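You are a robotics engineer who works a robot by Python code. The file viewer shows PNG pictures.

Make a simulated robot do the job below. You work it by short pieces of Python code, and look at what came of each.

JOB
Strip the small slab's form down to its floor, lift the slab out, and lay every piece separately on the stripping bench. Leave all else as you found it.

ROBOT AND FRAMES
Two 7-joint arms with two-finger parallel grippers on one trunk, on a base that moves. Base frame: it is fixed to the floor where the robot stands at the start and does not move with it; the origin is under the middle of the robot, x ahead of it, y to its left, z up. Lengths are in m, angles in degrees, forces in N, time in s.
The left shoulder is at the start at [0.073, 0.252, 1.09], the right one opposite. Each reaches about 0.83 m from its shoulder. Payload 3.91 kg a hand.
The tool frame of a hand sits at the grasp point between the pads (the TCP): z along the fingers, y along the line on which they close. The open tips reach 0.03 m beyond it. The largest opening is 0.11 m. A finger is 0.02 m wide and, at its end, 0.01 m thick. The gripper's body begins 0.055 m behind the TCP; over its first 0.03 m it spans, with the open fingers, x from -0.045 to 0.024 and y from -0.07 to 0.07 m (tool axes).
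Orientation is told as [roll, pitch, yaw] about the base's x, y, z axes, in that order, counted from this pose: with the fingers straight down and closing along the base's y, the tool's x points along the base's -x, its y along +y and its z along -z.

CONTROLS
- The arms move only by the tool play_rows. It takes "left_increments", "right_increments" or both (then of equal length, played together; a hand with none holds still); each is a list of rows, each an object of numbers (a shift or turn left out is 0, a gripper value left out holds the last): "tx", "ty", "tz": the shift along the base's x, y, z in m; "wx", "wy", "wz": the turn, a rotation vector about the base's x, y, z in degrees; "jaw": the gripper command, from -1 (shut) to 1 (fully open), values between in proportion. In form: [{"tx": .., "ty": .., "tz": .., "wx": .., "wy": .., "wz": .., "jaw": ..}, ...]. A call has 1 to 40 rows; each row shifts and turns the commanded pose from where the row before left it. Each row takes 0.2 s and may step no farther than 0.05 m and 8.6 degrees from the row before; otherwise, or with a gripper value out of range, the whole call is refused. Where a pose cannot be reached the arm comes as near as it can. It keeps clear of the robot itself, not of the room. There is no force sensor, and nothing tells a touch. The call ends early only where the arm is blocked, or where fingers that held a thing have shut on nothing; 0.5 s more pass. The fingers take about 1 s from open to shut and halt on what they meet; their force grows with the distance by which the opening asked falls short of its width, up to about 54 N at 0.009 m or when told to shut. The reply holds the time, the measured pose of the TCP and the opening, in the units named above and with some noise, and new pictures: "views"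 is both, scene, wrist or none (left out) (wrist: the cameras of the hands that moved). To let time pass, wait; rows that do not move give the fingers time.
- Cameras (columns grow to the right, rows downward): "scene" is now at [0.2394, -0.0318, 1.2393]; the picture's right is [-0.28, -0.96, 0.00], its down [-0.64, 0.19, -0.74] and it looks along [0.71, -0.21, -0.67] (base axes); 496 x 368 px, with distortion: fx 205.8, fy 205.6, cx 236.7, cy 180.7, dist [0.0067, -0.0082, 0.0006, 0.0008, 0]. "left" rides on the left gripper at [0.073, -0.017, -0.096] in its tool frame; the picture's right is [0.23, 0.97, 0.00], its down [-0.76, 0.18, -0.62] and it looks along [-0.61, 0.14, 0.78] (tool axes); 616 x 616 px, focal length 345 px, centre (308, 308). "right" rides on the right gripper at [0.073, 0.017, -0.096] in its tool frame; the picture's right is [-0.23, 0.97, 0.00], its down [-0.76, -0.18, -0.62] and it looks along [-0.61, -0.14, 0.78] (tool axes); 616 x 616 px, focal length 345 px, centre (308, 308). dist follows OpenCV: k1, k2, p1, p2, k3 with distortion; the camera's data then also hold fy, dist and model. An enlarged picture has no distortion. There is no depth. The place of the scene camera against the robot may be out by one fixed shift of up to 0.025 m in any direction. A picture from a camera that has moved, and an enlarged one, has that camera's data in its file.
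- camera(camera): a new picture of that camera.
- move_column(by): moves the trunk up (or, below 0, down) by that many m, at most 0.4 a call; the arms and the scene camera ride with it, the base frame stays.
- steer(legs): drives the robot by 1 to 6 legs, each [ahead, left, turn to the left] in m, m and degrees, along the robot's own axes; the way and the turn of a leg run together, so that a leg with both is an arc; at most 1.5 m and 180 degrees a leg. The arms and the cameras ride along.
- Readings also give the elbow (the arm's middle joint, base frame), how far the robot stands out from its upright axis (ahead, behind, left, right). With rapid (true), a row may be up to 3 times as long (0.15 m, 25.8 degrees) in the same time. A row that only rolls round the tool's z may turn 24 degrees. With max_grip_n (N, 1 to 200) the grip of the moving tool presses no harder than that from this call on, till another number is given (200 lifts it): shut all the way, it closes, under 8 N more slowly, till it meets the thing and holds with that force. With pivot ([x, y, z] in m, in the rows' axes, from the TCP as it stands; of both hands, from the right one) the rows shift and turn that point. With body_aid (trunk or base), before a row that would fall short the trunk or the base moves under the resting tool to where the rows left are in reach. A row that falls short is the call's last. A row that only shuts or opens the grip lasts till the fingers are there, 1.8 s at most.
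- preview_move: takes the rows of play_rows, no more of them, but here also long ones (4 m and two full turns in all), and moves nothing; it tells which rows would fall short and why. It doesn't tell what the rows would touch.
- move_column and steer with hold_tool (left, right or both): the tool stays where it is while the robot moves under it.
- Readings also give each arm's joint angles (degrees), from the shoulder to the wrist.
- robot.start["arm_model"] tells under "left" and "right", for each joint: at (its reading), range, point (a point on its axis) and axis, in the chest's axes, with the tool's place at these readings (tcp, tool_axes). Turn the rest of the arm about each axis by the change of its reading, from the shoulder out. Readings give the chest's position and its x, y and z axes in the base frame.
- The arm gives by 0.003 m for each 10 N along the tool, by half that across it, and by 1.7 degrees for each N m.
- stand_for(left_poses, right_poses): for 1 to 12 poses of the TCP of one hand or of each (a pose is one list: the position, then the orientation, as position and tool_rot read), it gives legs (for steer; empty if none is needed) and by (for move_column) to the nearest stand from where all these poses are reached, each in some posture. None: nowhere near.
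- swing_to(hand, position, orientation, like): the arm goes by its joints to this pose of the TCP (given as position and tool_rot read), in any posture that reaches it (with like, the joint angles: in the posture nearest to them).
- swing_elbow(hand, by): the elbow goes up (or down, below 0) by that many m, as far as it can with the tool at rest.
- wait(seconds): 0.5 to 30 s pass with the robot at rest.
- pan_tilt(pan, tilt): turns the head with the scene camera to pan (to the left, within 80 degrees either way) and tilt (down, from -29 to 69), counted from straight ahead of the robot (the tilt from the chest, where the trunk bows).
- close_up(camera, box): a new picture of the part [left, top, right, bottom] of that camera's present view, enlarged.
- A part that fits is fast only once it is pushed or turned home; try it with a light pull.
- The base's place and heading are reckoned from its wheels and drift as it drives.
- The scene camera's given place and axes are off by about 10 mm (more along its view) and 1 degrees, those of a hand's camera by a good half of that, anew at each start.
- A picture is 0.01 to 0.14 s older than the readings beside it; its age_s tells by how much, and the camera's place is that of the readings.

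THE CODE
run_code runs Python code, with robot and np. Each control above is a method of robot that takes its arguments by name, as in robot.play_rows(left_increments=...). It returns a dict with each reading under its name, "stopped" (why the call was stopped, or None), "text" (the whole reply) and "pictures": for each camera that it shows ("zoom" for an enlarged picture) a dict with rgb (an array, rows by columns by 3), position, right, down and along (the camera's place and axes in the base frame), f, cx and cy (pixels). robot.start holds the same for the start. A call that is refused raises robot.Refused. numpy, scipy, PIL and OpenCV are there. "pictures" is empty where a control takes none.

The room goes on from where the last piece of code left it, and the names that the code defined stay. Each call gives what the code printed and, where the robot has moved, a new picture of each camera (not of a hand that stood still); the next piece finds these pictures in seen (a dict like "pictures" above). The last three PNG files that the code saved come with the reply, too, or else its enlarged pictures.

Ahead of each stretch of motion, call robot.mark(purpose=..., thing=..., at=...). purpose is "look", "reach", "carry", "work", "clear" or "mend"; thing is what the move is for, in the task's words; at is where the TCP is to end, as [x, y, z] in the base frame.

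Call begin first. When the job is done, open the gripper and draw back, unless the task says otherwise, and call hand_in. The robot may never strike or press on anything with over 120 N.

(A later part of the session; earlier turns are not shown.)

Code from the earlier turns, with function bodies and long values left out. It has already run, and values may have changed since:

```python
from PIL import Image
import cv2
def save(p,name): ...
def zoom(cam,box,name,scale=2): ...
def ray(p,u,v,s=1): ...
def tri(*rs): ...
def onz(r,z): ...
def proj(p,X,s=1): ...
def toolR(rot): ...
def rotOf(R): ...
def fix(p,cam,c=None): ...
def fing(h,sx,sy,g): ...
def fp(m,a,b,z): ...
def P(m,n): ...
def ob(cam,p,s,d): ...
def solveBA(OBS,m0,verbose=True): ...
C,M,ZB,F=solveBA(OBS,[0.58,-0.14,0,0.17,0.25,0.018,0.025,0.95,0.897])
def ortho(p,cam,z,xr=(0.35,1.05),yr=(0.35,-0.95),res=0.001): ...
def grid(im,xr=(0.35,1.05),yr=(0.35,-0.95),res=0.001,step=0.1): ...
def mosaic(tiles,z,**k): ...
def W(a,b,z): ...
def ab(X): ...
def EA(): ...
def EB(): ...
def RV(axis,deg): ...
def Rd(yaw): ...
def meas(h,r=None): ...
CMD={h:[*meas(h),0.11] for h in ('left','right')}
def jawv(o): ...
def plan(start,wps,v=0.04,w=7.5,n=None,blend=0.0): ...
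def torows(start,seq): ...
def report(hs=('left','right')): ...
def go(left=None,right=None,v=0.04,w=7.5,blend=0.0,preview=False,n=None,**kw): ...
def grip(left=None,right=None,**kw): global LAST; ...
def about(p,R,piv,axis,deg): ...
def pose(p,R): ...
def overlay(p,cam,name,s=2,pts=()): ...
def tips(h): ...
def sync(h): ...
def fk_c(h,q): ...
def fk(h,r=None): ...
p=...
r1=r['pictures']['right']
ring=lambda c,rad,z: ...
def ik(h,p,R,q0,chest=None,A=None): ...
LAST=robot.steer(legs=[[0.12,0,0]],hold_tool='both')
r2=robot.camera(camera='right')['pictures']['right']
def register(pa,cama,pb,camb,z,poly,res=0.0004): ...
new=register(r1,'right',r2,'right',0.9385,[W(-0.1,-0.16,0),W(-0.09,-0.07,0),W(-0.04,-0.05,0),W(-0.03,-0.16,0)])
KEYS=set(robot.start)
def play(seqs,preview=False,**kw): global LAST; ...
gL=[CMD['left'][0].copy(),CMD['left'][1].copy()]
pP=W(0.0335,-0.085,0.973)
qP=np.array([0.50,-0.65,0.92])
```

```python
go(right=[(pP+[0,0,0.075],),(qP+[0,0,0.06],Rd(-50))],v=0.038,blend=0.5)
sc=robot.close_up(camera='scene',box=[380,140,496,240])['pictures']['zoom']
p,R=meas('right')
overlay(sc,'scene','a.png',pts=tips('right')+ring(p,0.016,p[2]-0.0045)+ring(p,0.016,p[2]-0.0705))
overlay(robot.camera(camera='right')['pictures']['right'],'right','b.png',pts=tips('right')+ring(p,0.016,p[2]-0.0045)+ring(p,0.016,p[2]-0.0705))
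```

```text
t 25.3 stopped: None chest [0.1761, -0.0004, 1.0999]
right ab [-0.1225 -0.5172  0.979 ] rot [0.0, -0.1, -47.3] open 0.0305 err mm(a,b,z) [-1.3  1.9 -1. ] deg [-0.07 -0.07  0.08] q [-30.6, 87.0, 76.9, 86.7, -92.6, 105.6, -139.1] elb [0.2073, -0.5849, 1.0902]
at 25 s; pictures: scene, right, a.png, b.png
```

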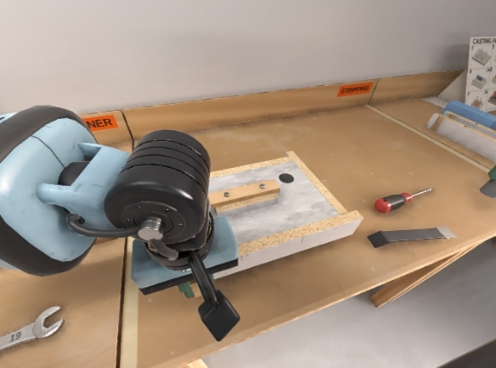

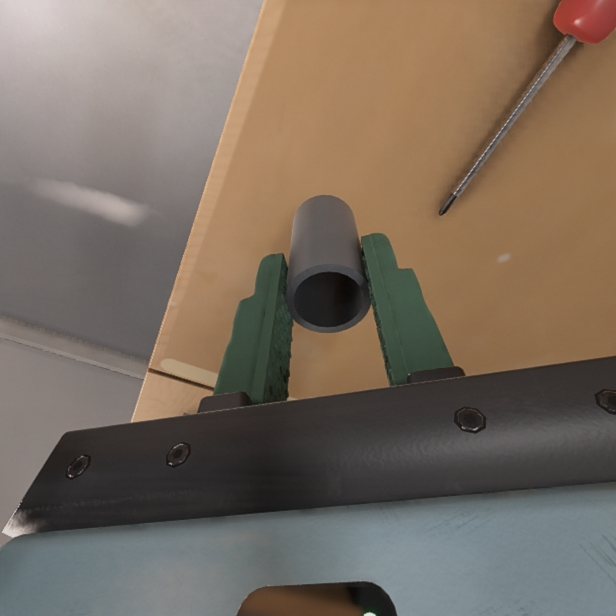

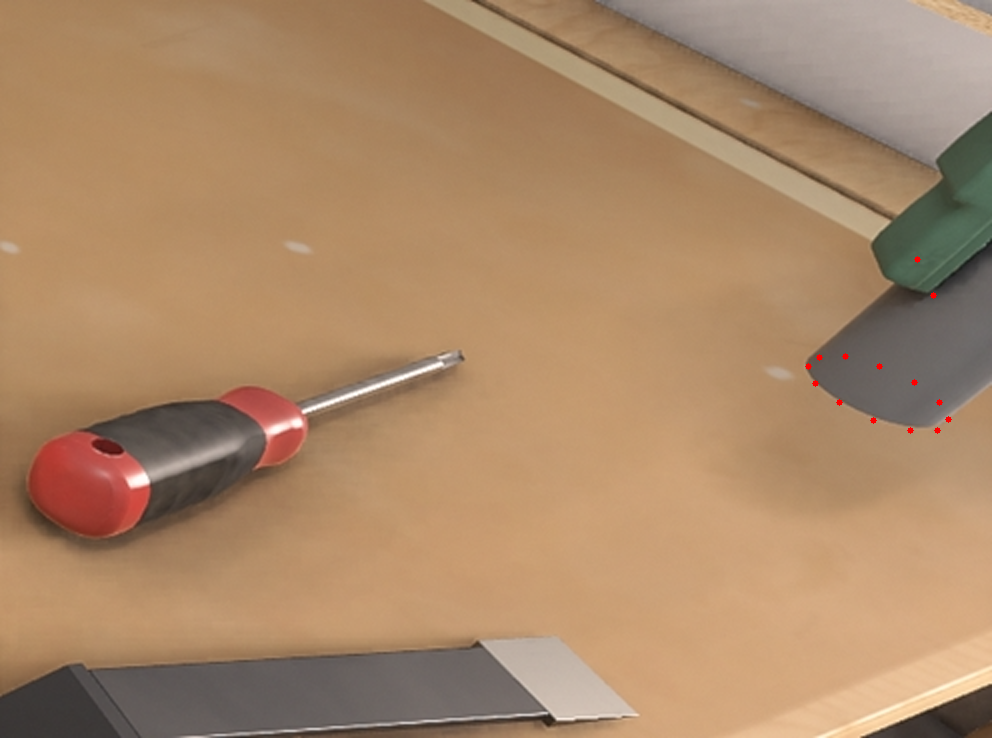

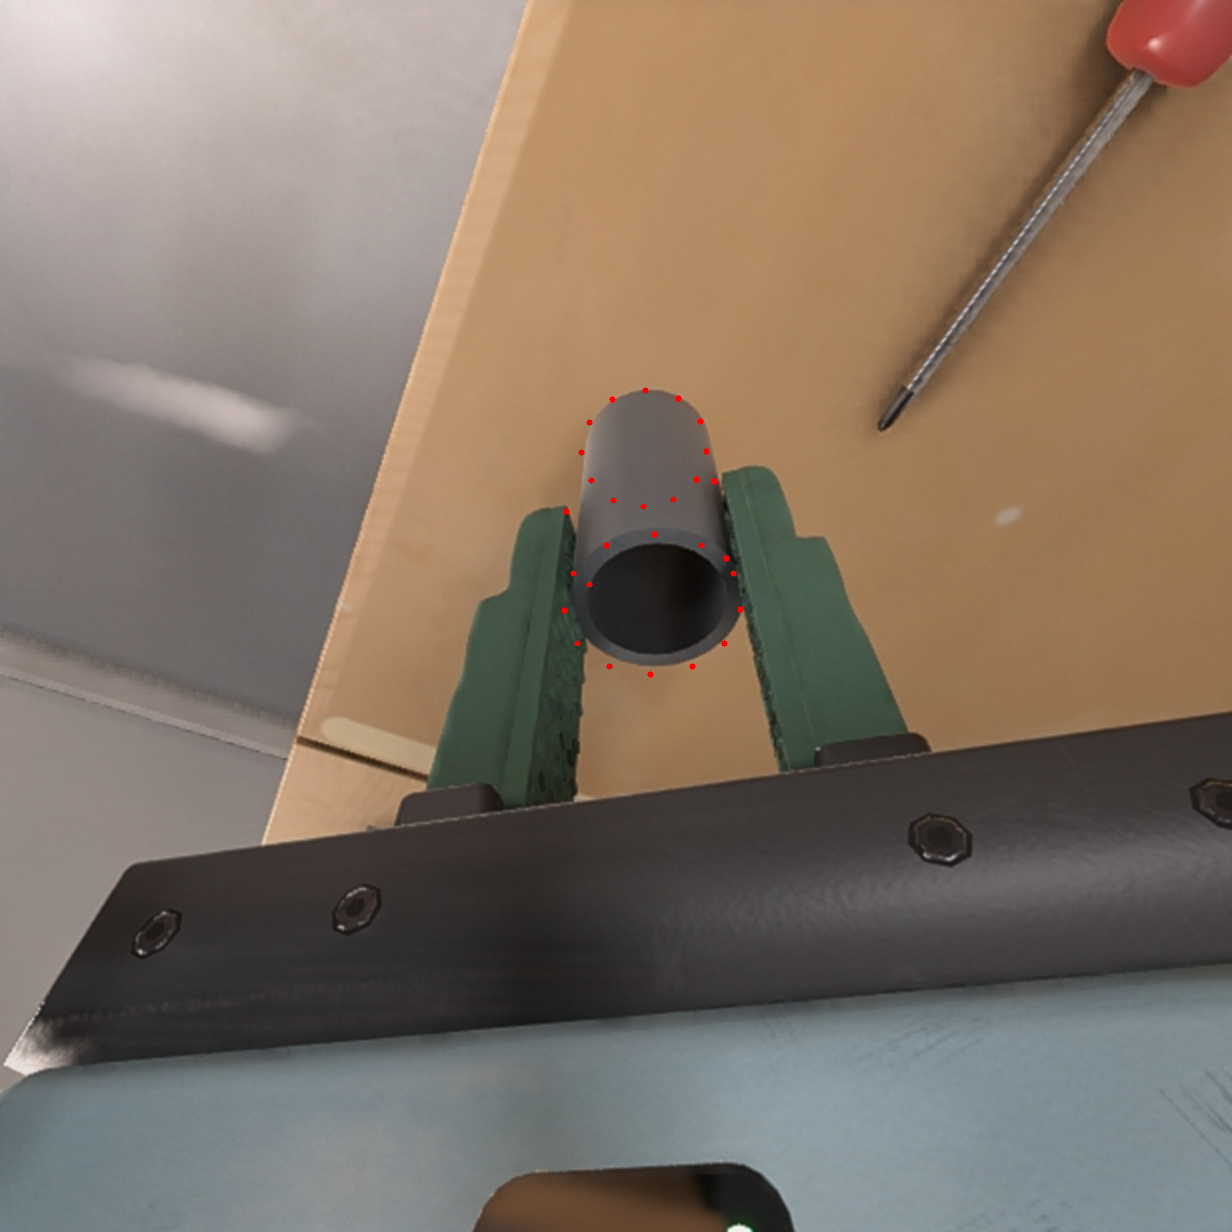

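```python
go(right=[(np.array([0.505,-0.655,0.9205]),)],v=0.02)
robot.mark(purpose='clear',thing='pipe core of the form',at=[0.505,-0.655,0.98])
grip(right=0.06)
go(right=[(np.array([0.505,-0.655,0.98]),)],v=0.04)
q0=np.array([-45.7, 137.2, 84.2, 102.1, -79.4, 91.5, -100])
for n,p,R in [('Rtab',W(0.117,-0.139,0.935),Rd(0)),('Rtab up',W(0.117,-0.139,0.985),Rd(0)),('block',W(0,0.024,0.975),Rd(-90)),('block up',W(0,0.024,1.04),Rd(-90)),('slab',W(0,-0.083,0.94),Rd(0)),('Ntab',W(-0.094,-0.162,0.935),Rd(-90))]:
    print(n,ik('right',p,R,q0))
```

```text
t 26.7 stopped: None chest [0.1761, -0.0003, 1.0999]
right ab [-0.1173 -0.5231  0.922 ] rot [0.0, -0.1, -47.3] open 0.0305 err mm(a,b,z) [-0.8  1.1  1.5] deg [-0.07 -0.07  0.08] q [-33.9, 86.4, 70.1, 86.2, -92.1, 95.5, -139.9] elb [0.2046, -0.5841, 1.0804]
t 27.2 stopped: None chest [0.1761, -0.0003, 1.0999]
right ab [-0.1173 -0.5231  0.9219] rot [0.0, -0.1, -47.3] open 0.0596 err mm(a,b,z) [-0.8  1.1  1.4] deg [-0.07 -0.07  0.08] q [-33.9, 86.4, 70.1, 86.2, -92.1, 95.5, -139.9] elb [0.2046, -0.5841, 1.0804]
t 28.5 stopped: None chest [0.1761, -0.0003, 1.0999]
right ab [-0.1174 -0.5221  0.9792] rot [0.0, -0.1, -47.3] open 0.0596 err mm(a,b,z) [-1.   2.1 -0.8] deg [-0.07 -0.07  0.08] q [-28.4, 88.1, 74.2, 84.6, -92.7, 105.0, -140.2] elb [0.2115, -0.5864, 1.0925]
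Rtab (array([ -51.,  141.,   83.,   80.,  -83.,   89., -142.]), np.float64(0.0), array([ 0.469, -0.438,  1.126]))
Rtab up (array([ -47.,  142.,   85.,   78.,  -81.,   94., -142.]), np.float64(0.0), array([ 0.468, -0.434,  1.147]))
block (array([-49., 147.,  90., 108., -80.,  89., -17.]), np.float64(9.4), array([ 0.484, -0.408,  1.144]))
block up (array([-40., 147.,  90., 105., -72.,  90., -19.]), np.float64(12.6), array([ 0.472, -0.408,  1.188]))
slab (array([ -49.,  134.,   84.,  111.,  -83.,   89., -118.]), np.float64(0.0), array([ 0.441, -0.473,  1.133]))
Ntab (array([-45., 112.,  81., 131., -83.,  90., -30.]), np.float64(0.0), array([ 0.341, -0.55 ,  1.123]))
at 28 s; pictures: scene, right
```

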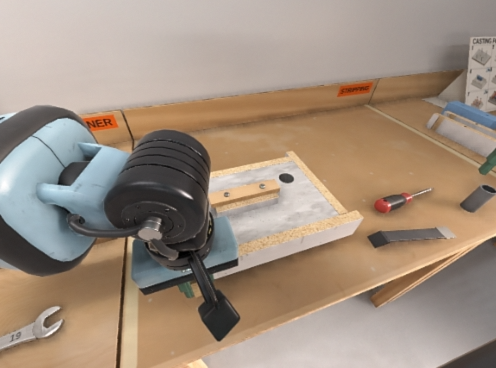

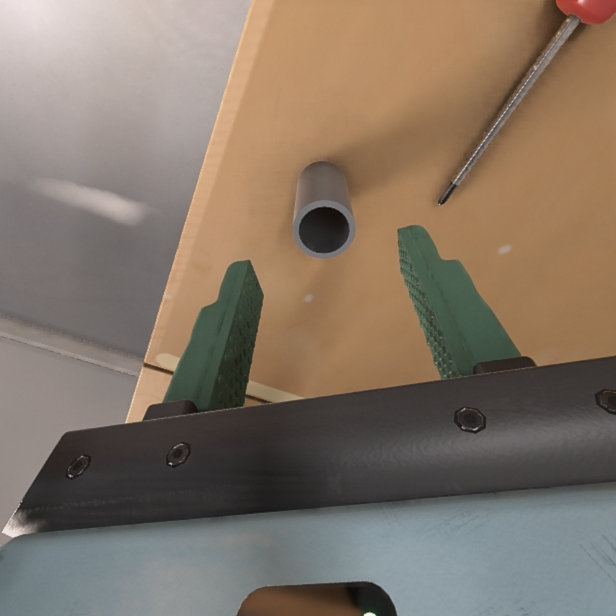

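```python
z9=zoom('scene',[200,150,310,230],'a.png')
q=fix(r2,'right')
print('bNRb',ab(onz(ray(q,831,304,2),0.9385)))
for z in (0.9535,0.9545,0.9565): print(z,'bNRt',ab(onz(ray(q,853,326,2),z)))
for z in (0.9655,0.9685): print(z,'hNR',ab(onz(ray(q,835,398,2),z)))
k=dict(xr=(0.50,0.74),yr=(0.02,-0.30),res=0.0003)
Image.fromarray(grid(ortho(r2,'right',0.9535,**k),step=0.02,**k)).save('b.png')
Image.fromarray(grid(ortho(z9,'scene',0.9535,**k),step=0.02,**k)).save('c.png')
print(M)
```

```text
bNRb [-0.0254 -0.0356  0.9385]
0.9535 bNRt [-0.024  -0.0342  0.9535]
0.9545 bNRt [-0.0245 -0.0345  0.9545]
0.9565 bNRt [-0.0251 -0.0349  0.9565]
0.9655 hNR [-0.0133 -0.0416  0.9655]
0.9685 hNR [-0.0146 -0.0422  0.9685]
[ 0.59735576 -0.12594471  0.04571064  0.16928299  0.25926799  0.01903598
  0.01814508  0.93854549  0.8849761 ]
at 28 s; pictures: a.png, b.png, c.png
```

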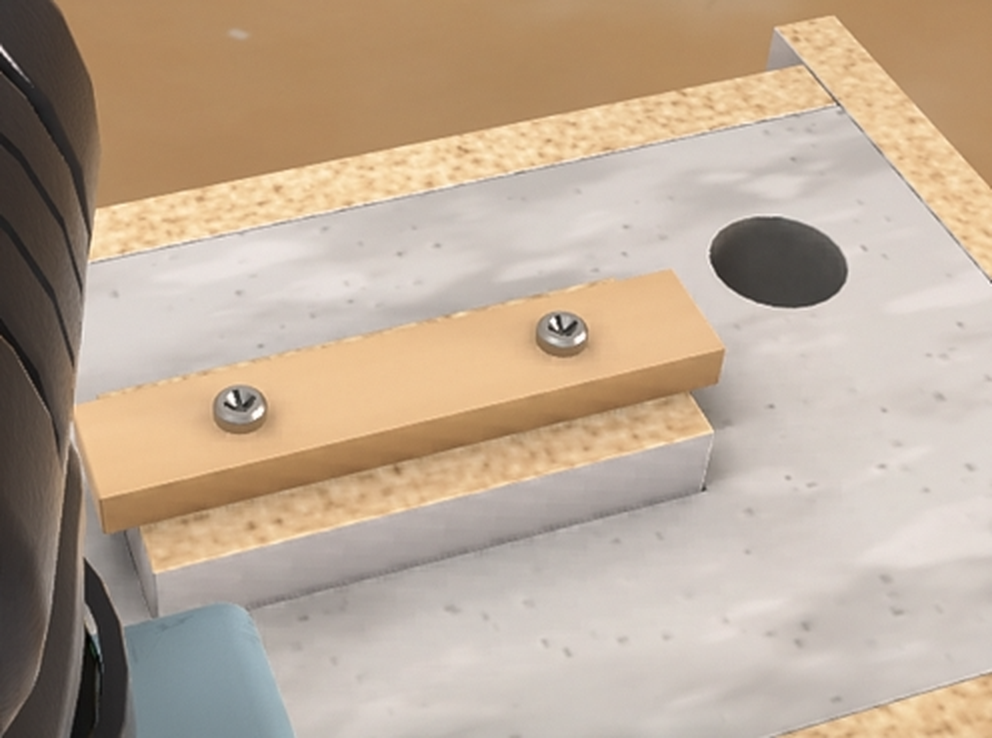

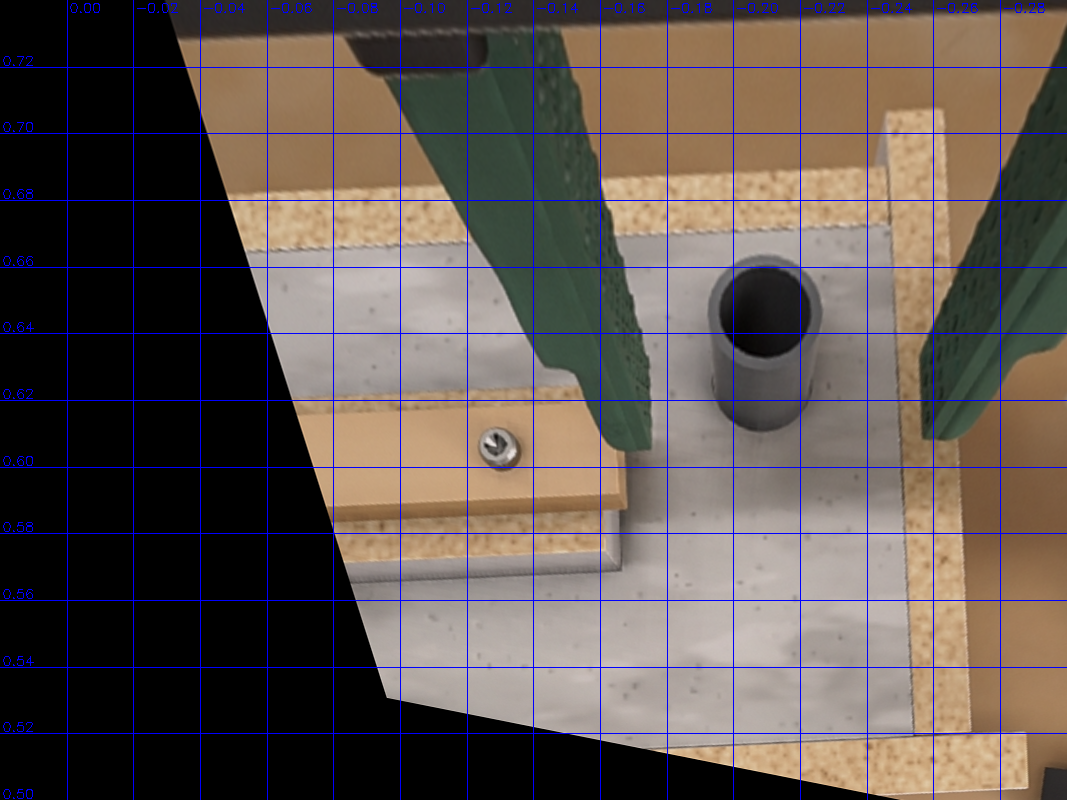

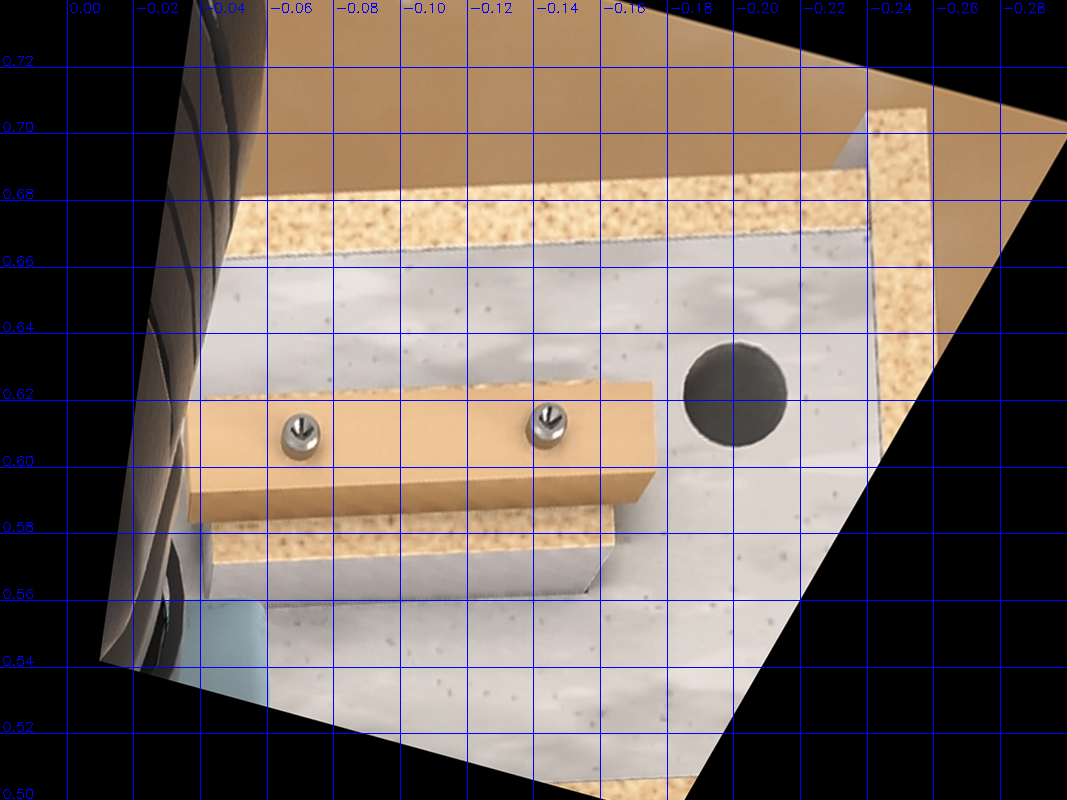

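```python
RB=RV(EA(),10)@Rd(-90)
pB=W(-0.0005,0.023,0.9435)-0.03*RB[:,2]
robot.mark(purpose='reach',thing='block core of the form',at=pB.tolist())
go(right=[(np.array([0.54,-0.42,1.02]),Rd(-70),0.075),(pB+[0,0,0.04],RB,0.075)],v=0.042,blend=1.5)
overlay(robot.camera(camera='right')['pictures']['right'],'right','a.png',pts=tips('right')+[W(a,b,0.955) for a in (-.025,.025) for b in (-0.036,0.024,0.084)])
```

```text
t 32.1 stopped: None chest [0.1762, -0.0003, 1.0994]
right ab [-6.0000e-04  1.9600e-02  1.0129e+00] rot [-0.1, 10.1, -87.4] open 0.0754 err mm(a,b,z) [-0.1  1.8 -0.1] deg [ 0.1  0.1 -0. ] q [-35.7, 145.3, 79.6, 105.8, -66.2, 78.9, -24.1] elb [0.4607, -0.4182, 1.2021]
at 32 s; pictures: scene, right, a.png
```

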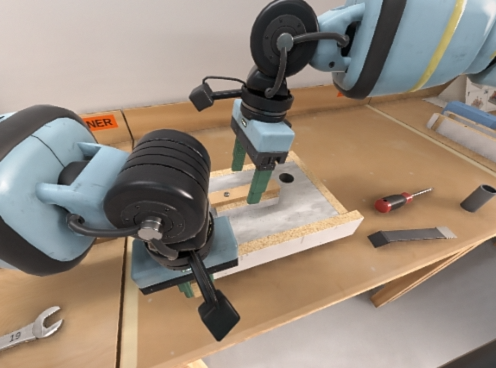

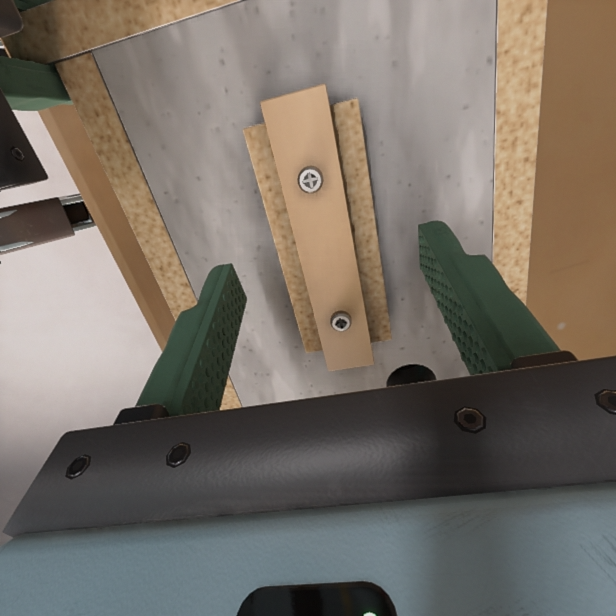

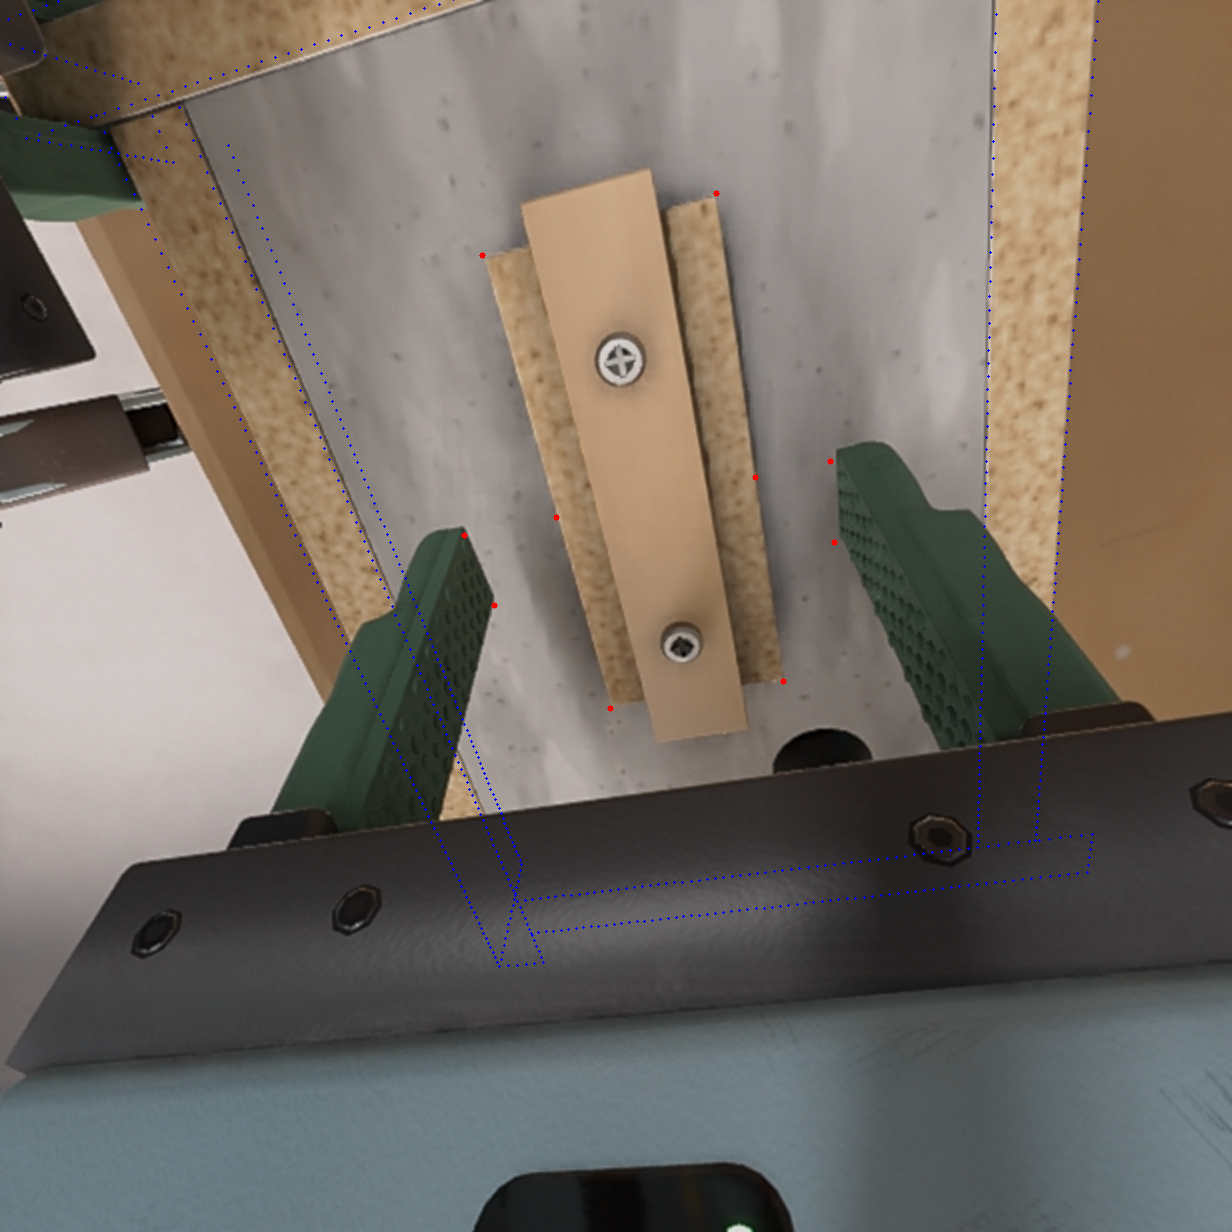

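```python
go(right=[(pB,)],v=0.025)
grip(right=0)
robot.mark(purpose='work',thing='block core of the form',at=(pB+[0,0,0.014]).tolist())
go(right=[(pB+[0,0,0.014],)],n=5)
z=zoom('scene',[200,150,310,230],'a.png')
```

```text
t 33.3 stopped: None chest [0.1761, -0.0003, 1.0998]
right ab [-1.000e-04  1.900e-02  9.723e-01] rot [0.0, 10.1, -87.5] open 0.0754 err mm(a,b,z) [ 0.4  1.2 -0.7] deg [ 0.1   0.   -0.12] q [-39.8, 144.6, 78.0, 108.0, -70.9, 75.6, -23.1] elb [0.4665, -0.4215, 1.1798]
t 34.3 stopped: None chest [0.1761, -0.0003, 1.0998]
right ab [-4.000e-04  1.900e-02  9.722e-01] rot [0.0, 10.1, -87.5] open 0.0495 err mm(a,b,z) [ 0.1  1.2 -0.8] deg [ 0.1   0.   -0.12] q [-39.8, 144.6, 78.0, 108.0, -70.8, 75.6, -23.1] elb [0.4665, -0.4215, 1.1798]
t 35.4 stopped: None chest [0.177, 0.0015, 1.0992]
right ab [-4.000e-04  1.900e-02  9.722e-01] rot [-0.1, 10.1, -87.5] open 0.0495 err mm(a,b,z) [  0.1   1.2 -14.8] deg [ 0.1  0.1 -0.1] q [-39.4, 144.6, 77.7, 108.3, -70.6, 75.4, -23.0] elb [0.4665, -0.4176, 1.1828]
at 35 s; pictures: scene, right, a.png
```

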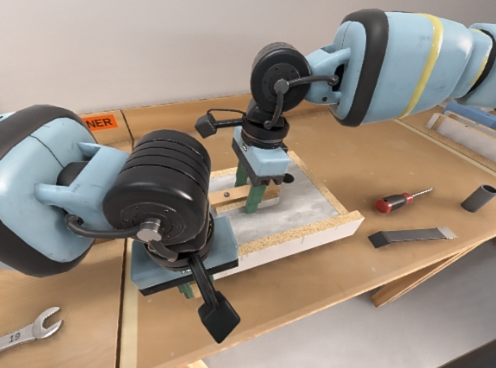

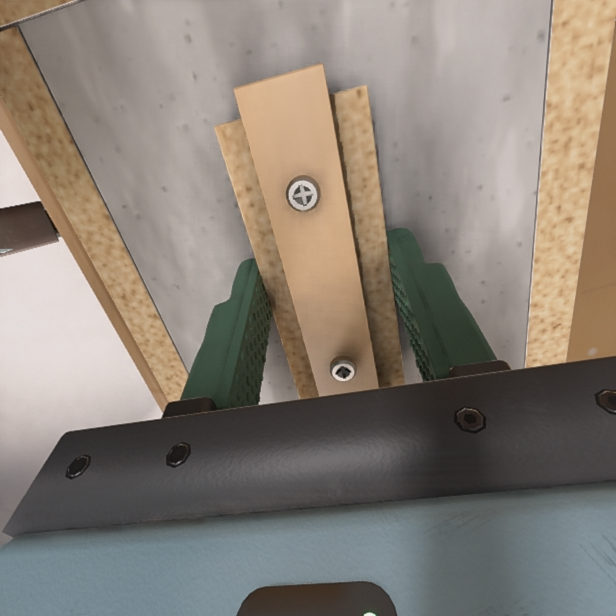

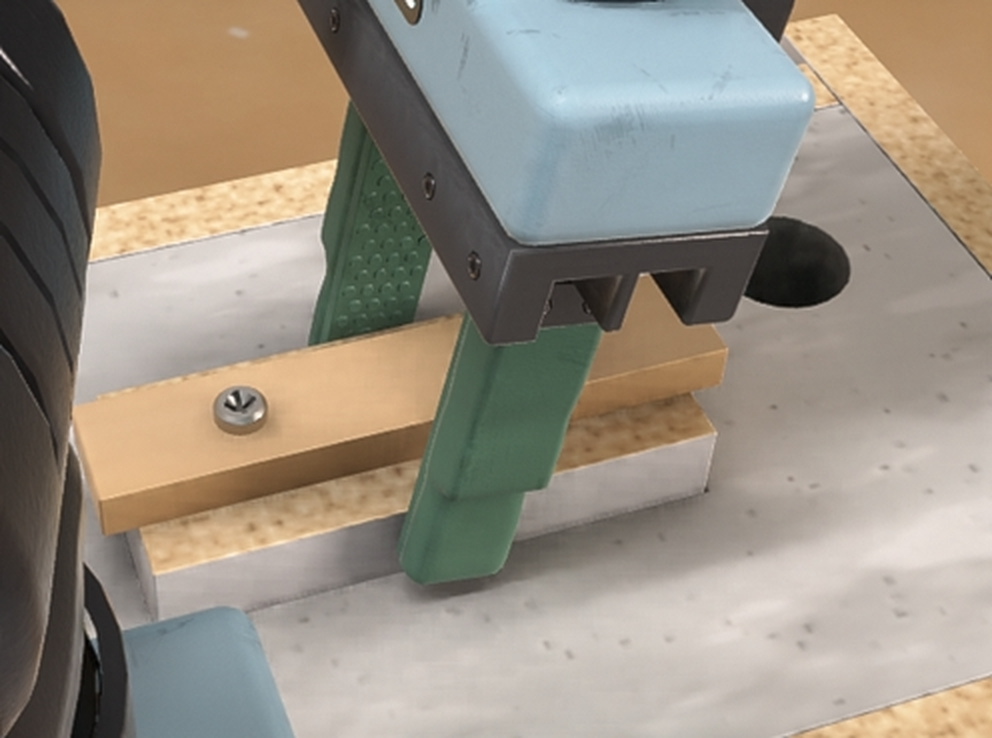

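```python
up=pB+[0,0,0.014]; piv=W(0,0.023,0.95+0.014)
robot.mark(purpose='work',thing='block core of the form',at=up.tolist())
seq=[[*about(up,RB,piv,EB(),d),0] for d in (1.5,3,3.5,2,0,-2,-3.5,-3.5,-1.5,0)]
play({'right':seq})
z=zoom('scene',[200,150,310,230],'a.png')
```

```text
t 37.7 stopped: None chest [0.1765, 0.0012, 1.0995]
right ab [-1.000e-04  1.810e-02  9.751e-01] rot [0.5, 9.6, -87.3] open 0.0494 err mm(a,b,z) [  0.4   0.3 -11.9] deg [-0.38 -0.51 -0.  ] q [-38.3, 144.9, 76.8, 108.5, -70.6, 75.0, -22.6] elb [0.4662, -0.4203, 1.1854]
at 38 s; pictures: scene, a.png
```

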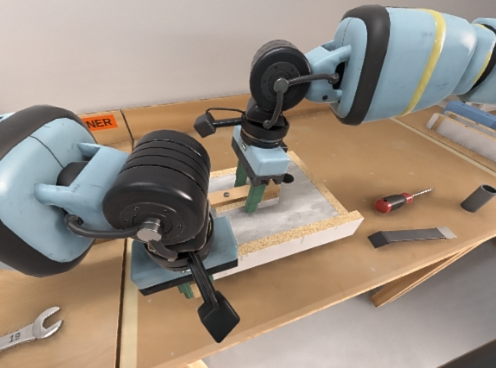

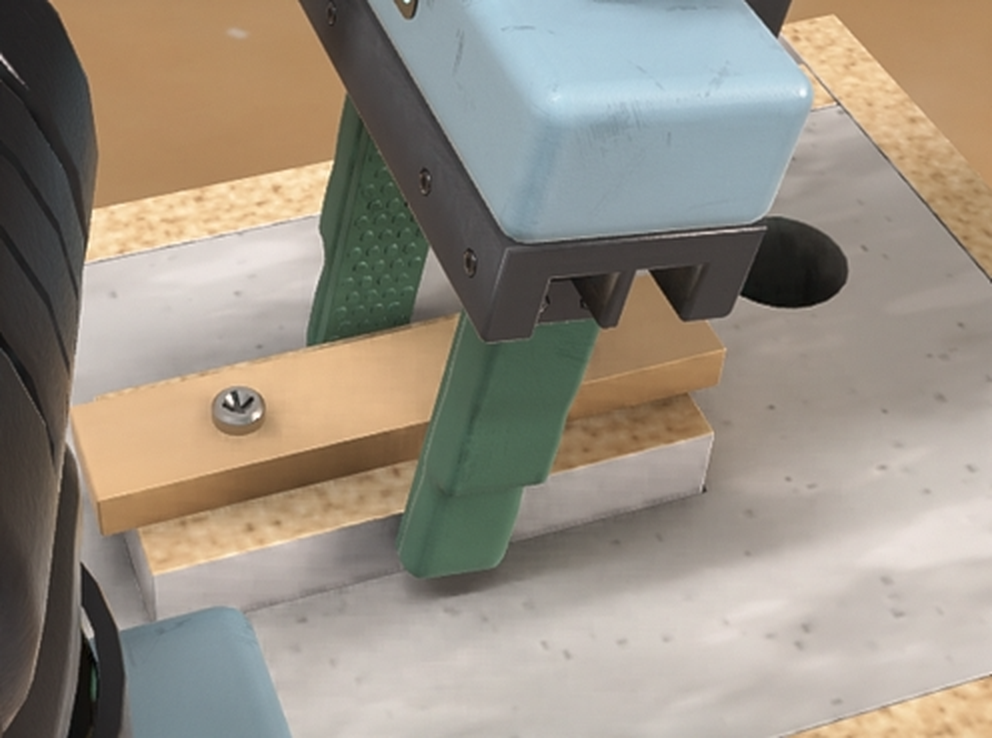

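```python
robot.mark(purpose='work',thing='block core of the form',at=(pB+[0,0,0.026]).tolist())
go(right=[(pB+[0,0,0.026],)],n=4)
z=zoom('scene',[200,150,310,230],'a.png')
```

```text
t 38.7 stopped: None chest [0.1778, 0.0, 1.0991]
right ab [0.     0.0198 0.9776] rot [-0.5, 9.5, -87.6] open 0.0497 err mm(a,b,z) [  0.5   2.  -21.4] deg [-0.52  0.47 -0.13] q [-38.8, 145.0, 77.8, 107.9, -70.0, 76.3, -22.8] elb [0.4673, -0.4191, 1.1851]
at 39 s; pictures: scene, a.png
```

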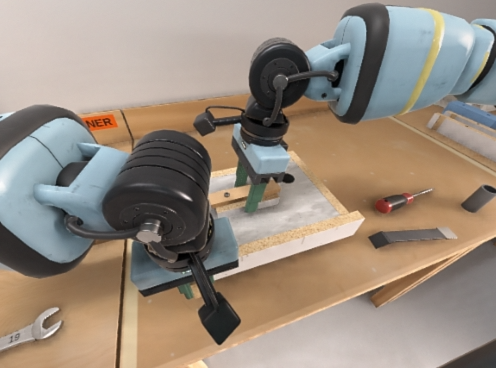

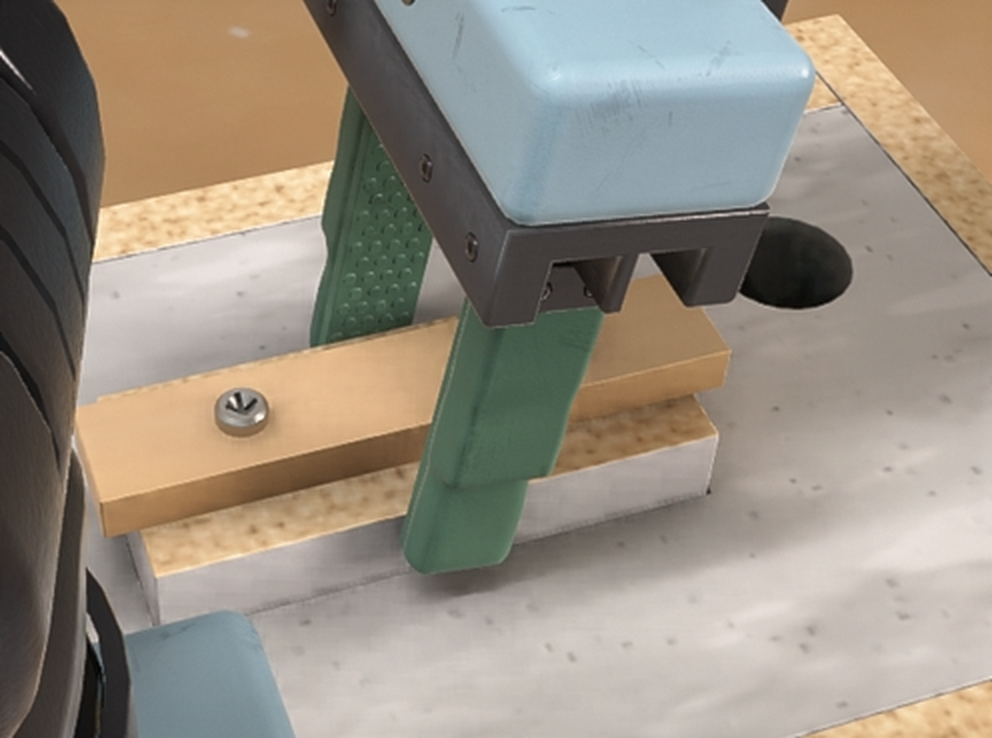

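```python
pr,Rr=meas('right')
p1,R1=about(gL[0]+0.004*EB(),gL[1],W(0,0.143,0.885),EA(),-6)
robot.mark(purpose='work',thing='left side board of the form',at=p1.tolist())
go(left=[(p1,R1)],right=[(pB+[0,0,0.0055],RB)],n=6)
overlay(robot.camera(camera='left')['pictures']['left'],'left','a.png',pts=tips('left'))
z=zoom('right',[250,140,360,250],'b.png',1.5)
```

```text
t 40.2 stopped: None chest [0.1767, -0.0025, 1.0995]
left ab [-0.1165  0.1391  0.9341] rot [-3.2, 0.2, 2.3] open 0.02 err mm(a,b,z) [ 0.3 -7.9  0.3] deg [ 2.8   0.14 -0.09] q [123.5, 17.6, -86.2, 121.6, -86.0, 89.3, -73.6] elb [0.5183, 0.3239, 1.1094]
right ab [0.     0.0195 0.978 ] rot [-0.3, 9.8, -87.5] open 0.0494 err mm(a,b,z) [ 0.5  1.7 -0.5] deg [-0.21  0.29 -0.07] q [-38.7, 145.3, 77.5, 107.5, -69.8, 75.8, -23.0] elb [0.4647, -0.4135, 1.1882]
at 40 s; pictures: scene, left, a.png, b.png
```

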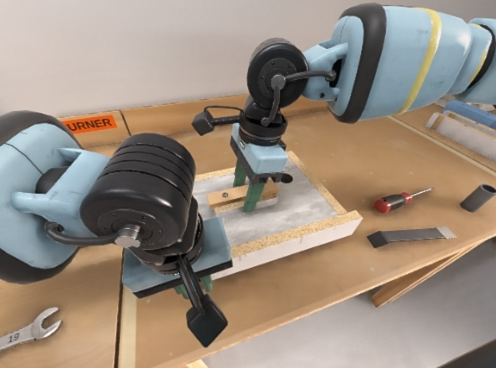

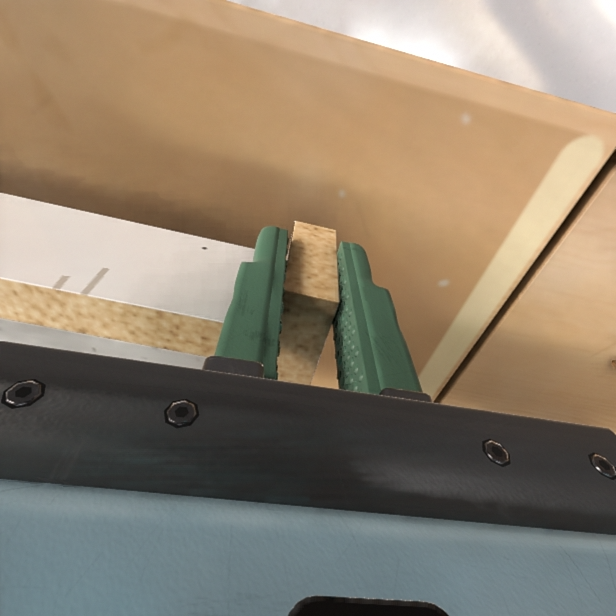

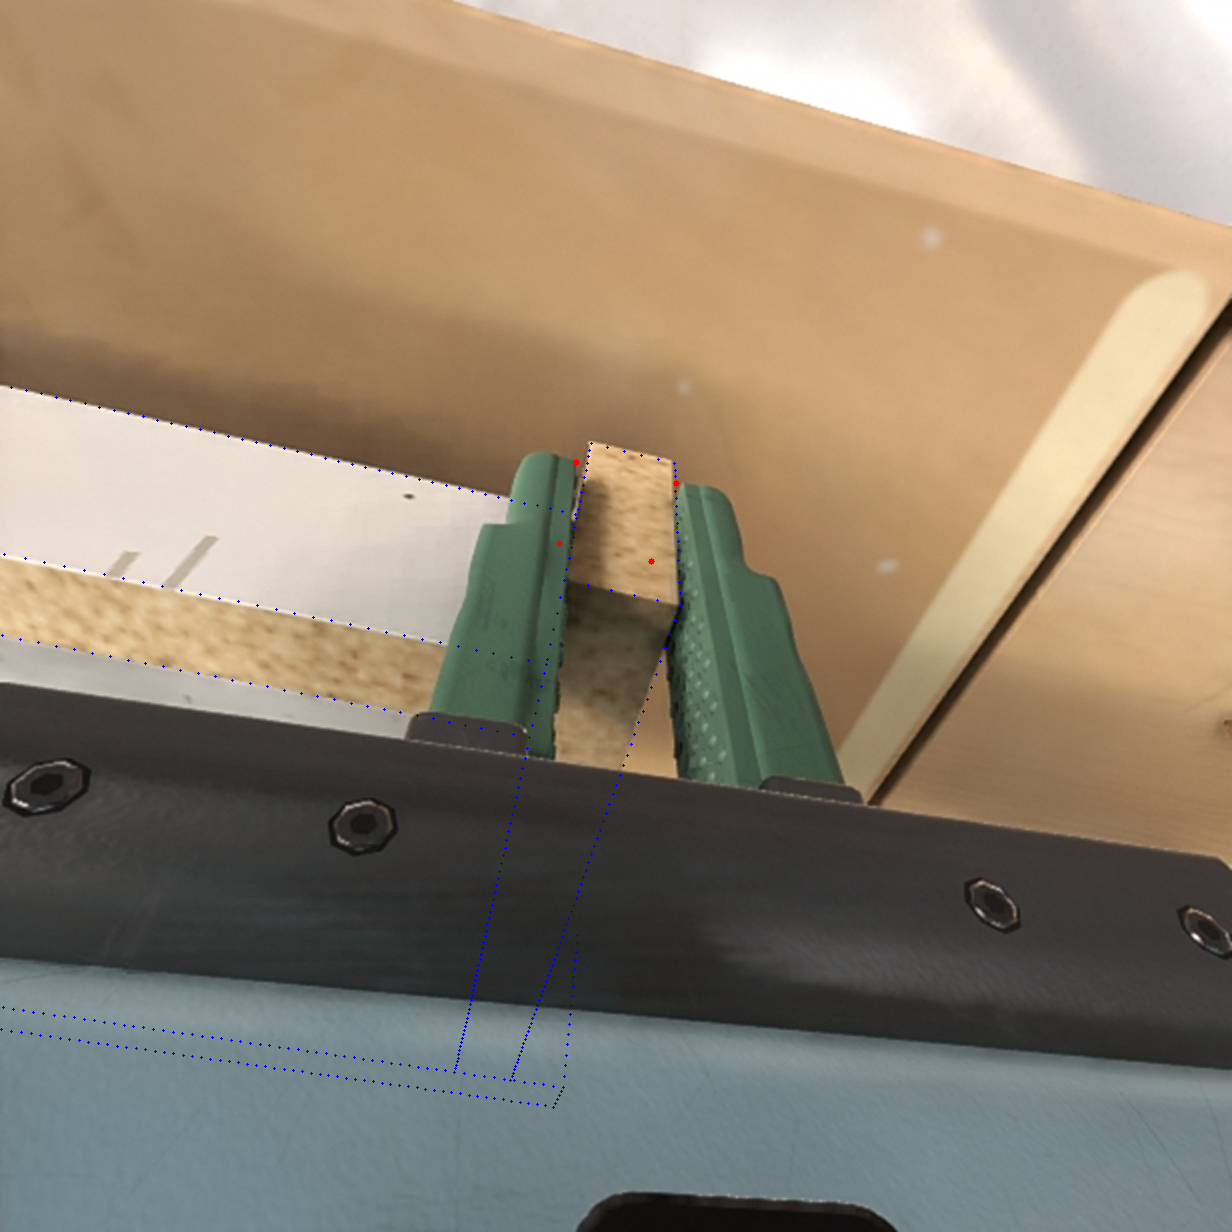

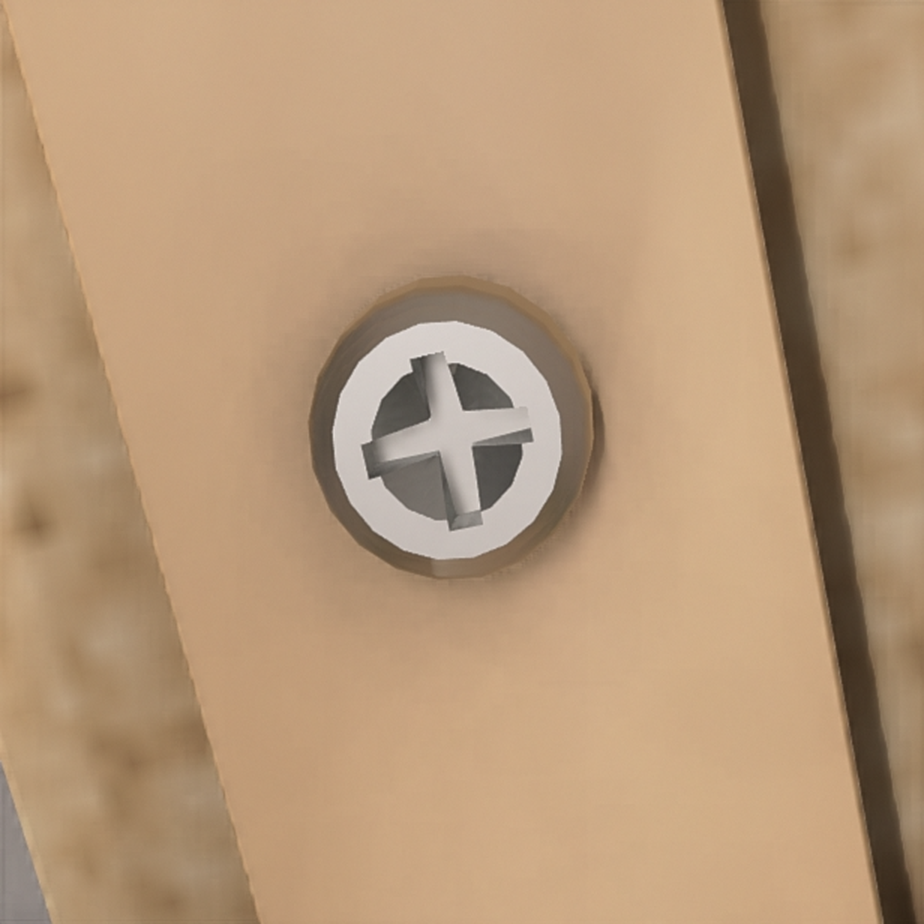

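```python
robot.mark(purpose='work',thing='left side board of the form',at=(gL[0]-0.009*EA()).tolist())
go(left=[(gL[0],gL[1]),(gL[0]-0.009*EA(),)],n=7)
z=zoom('right',[0,0,100,100],'a.png',1.5)
z=zoom('right',[500,100,600,200],'b.png',1.5)
z=zoom('scene',[310,185,375,240],'c.png')
```

```text
t 41.7 stopped: None chest [0.1786, 0.0003, 1.0994]
left ab [-0.1183  0.1368  0.9346] rot [-0.3, 0.1, 2.6] open 0.0182 err mm(a,b,z) [ 7.4 -1.1  0.6] deg [-0.3  -0.11  0.2 ] q [124.2, 15.2, -86.7, 119.8, -84.8, 91.7, -72.6] elb [0.5218, 0.3102, 1.1122]
at 42 s; pictures: scene, left, a.png, b.png, c.png
```

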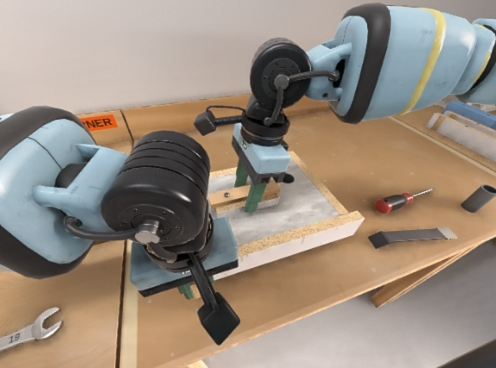

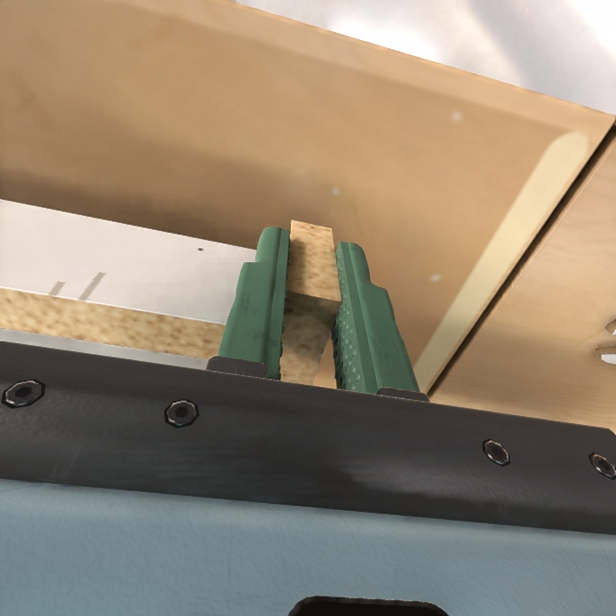

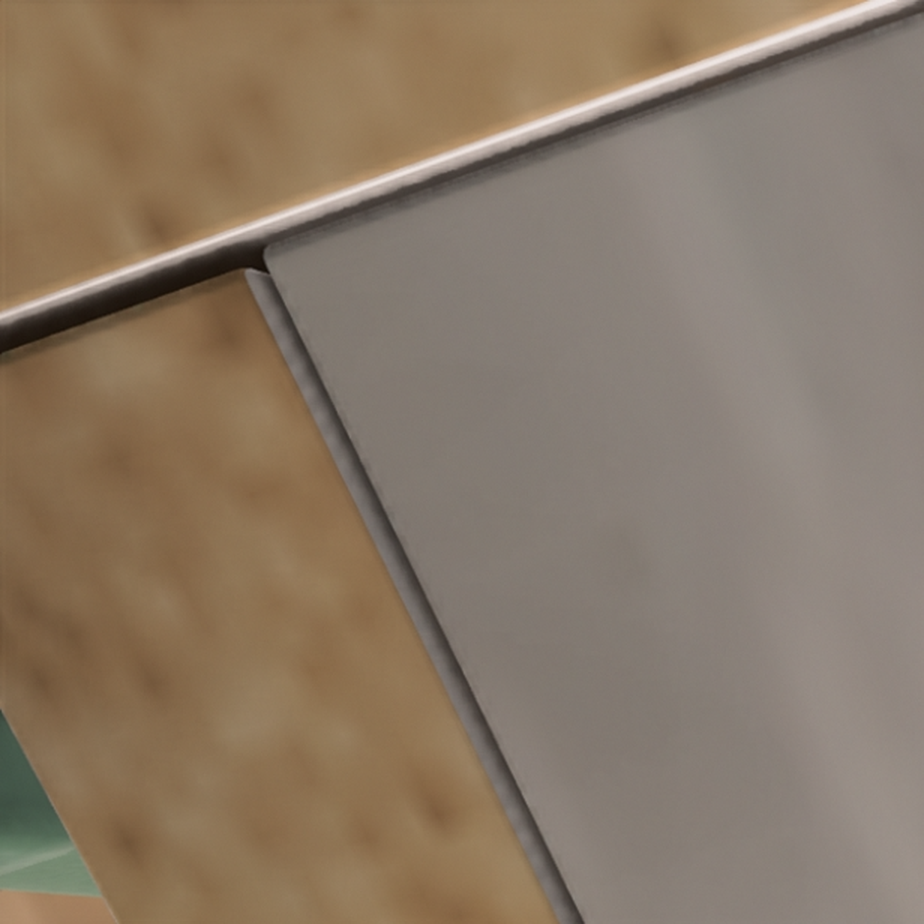

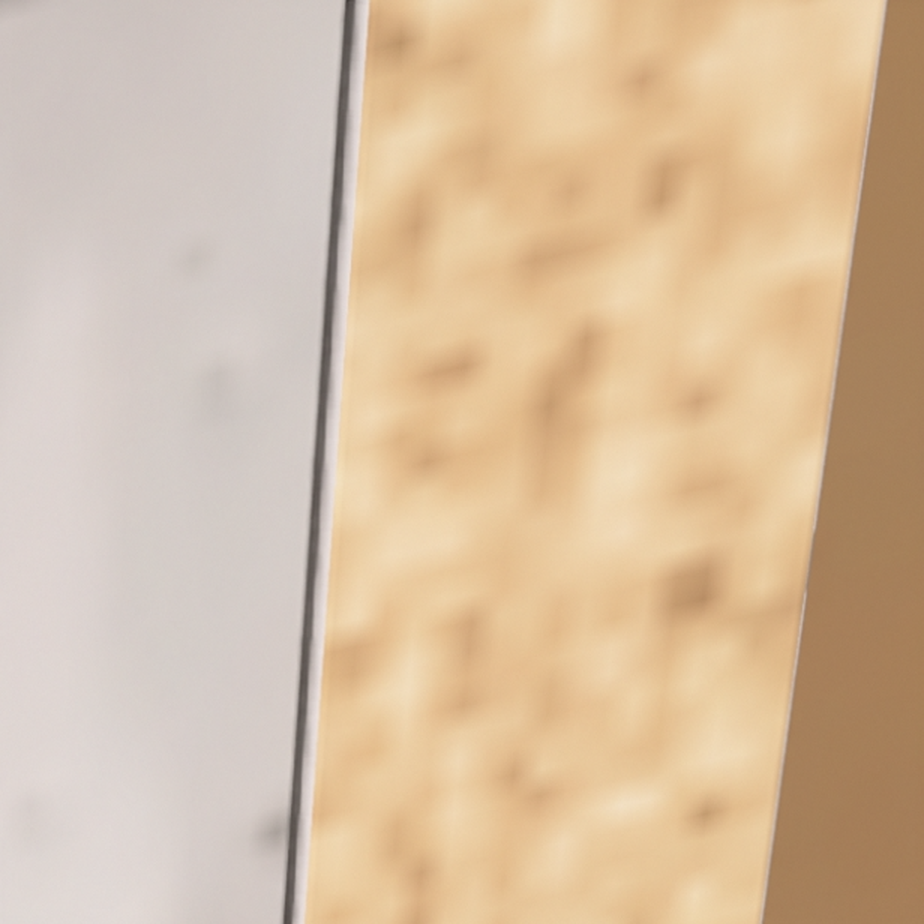

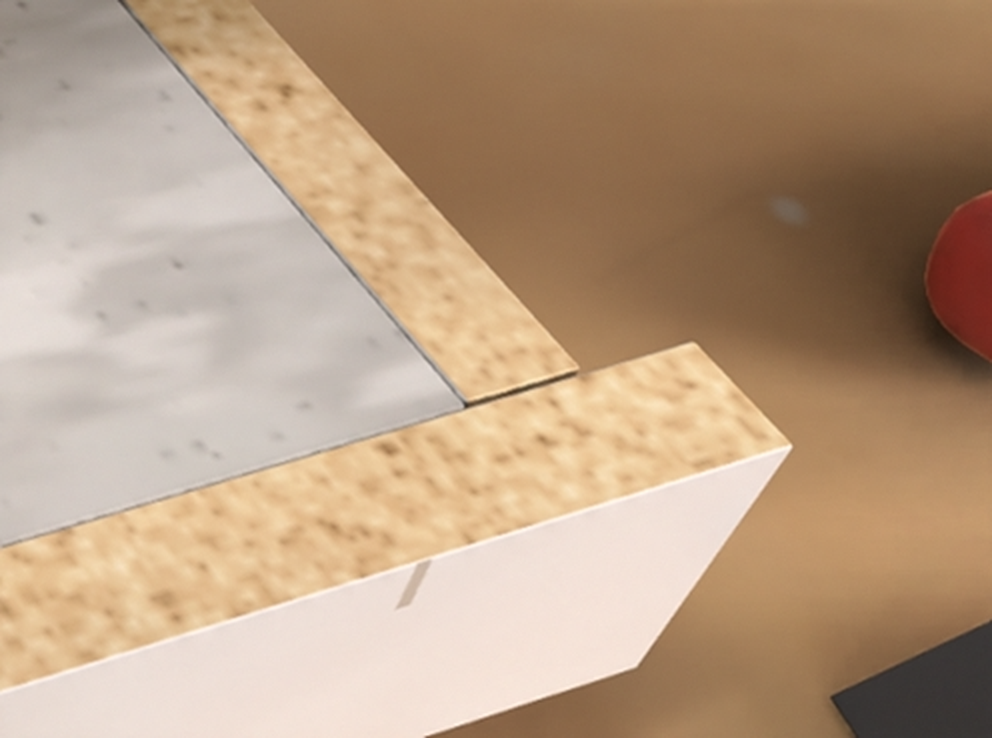

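```python
zs=zoom('scene',[360,175,465,255],'a.png')
k=dict(xr=(0.42,0.66),yr=(-0.32,-0.68),res=0.0003)
Image.fromarray(grid(ortho(zs,'scene',0.866,**k),step=0.02,**k)).save('b.png')
rp=robot.camera(camera='right')['pictures']['right']; overlay(rp,'right','c.png',pts=[W(0,b,0.969) for b in (0.024+0.036,0.024-0.036)])
for z in (1.14,1.18):
    print(robot.stand_for(left_poses=[pose(W(0,b,z),Rd(0)) for b in (0.06,-0.012)])['text'])
    for b in (0.06,-0.012): print(ik('left',W(0,b,z),Rd(0),np.array(LAST['left_joint angles'])))
```

```text
legs: [[0.075, -0.15, 0.0]]
by: 0.0
(array([ 143.,   -3.,  -76.,   68.,  -74.,  109., -101.]), np.float64(0.0), array([0.5  , 0.206, 1.22 ]))
(array([ 145.,  -18.,  -76.,   48.,  -77.,  109., -107.]), np.float64(0.0), array([0.474, 0.123, 1.221]))
legs: [[0.075, -0.15, 0.0]]
by: 0.0
(array([ 146.,   -5.,  -73.,   61.,  -73.,  114., -104.]), np.float64(0.0), array([0.488, 0.192, 1.239]))
(array([ 150.,  -22.,  -75.,   36.,  -75.,  113., -113.]), np.float64(0.0), array([0.452, 0.102, 1.242]))
at 42 s; pictures: scene, a.png, b.png, c.png
```

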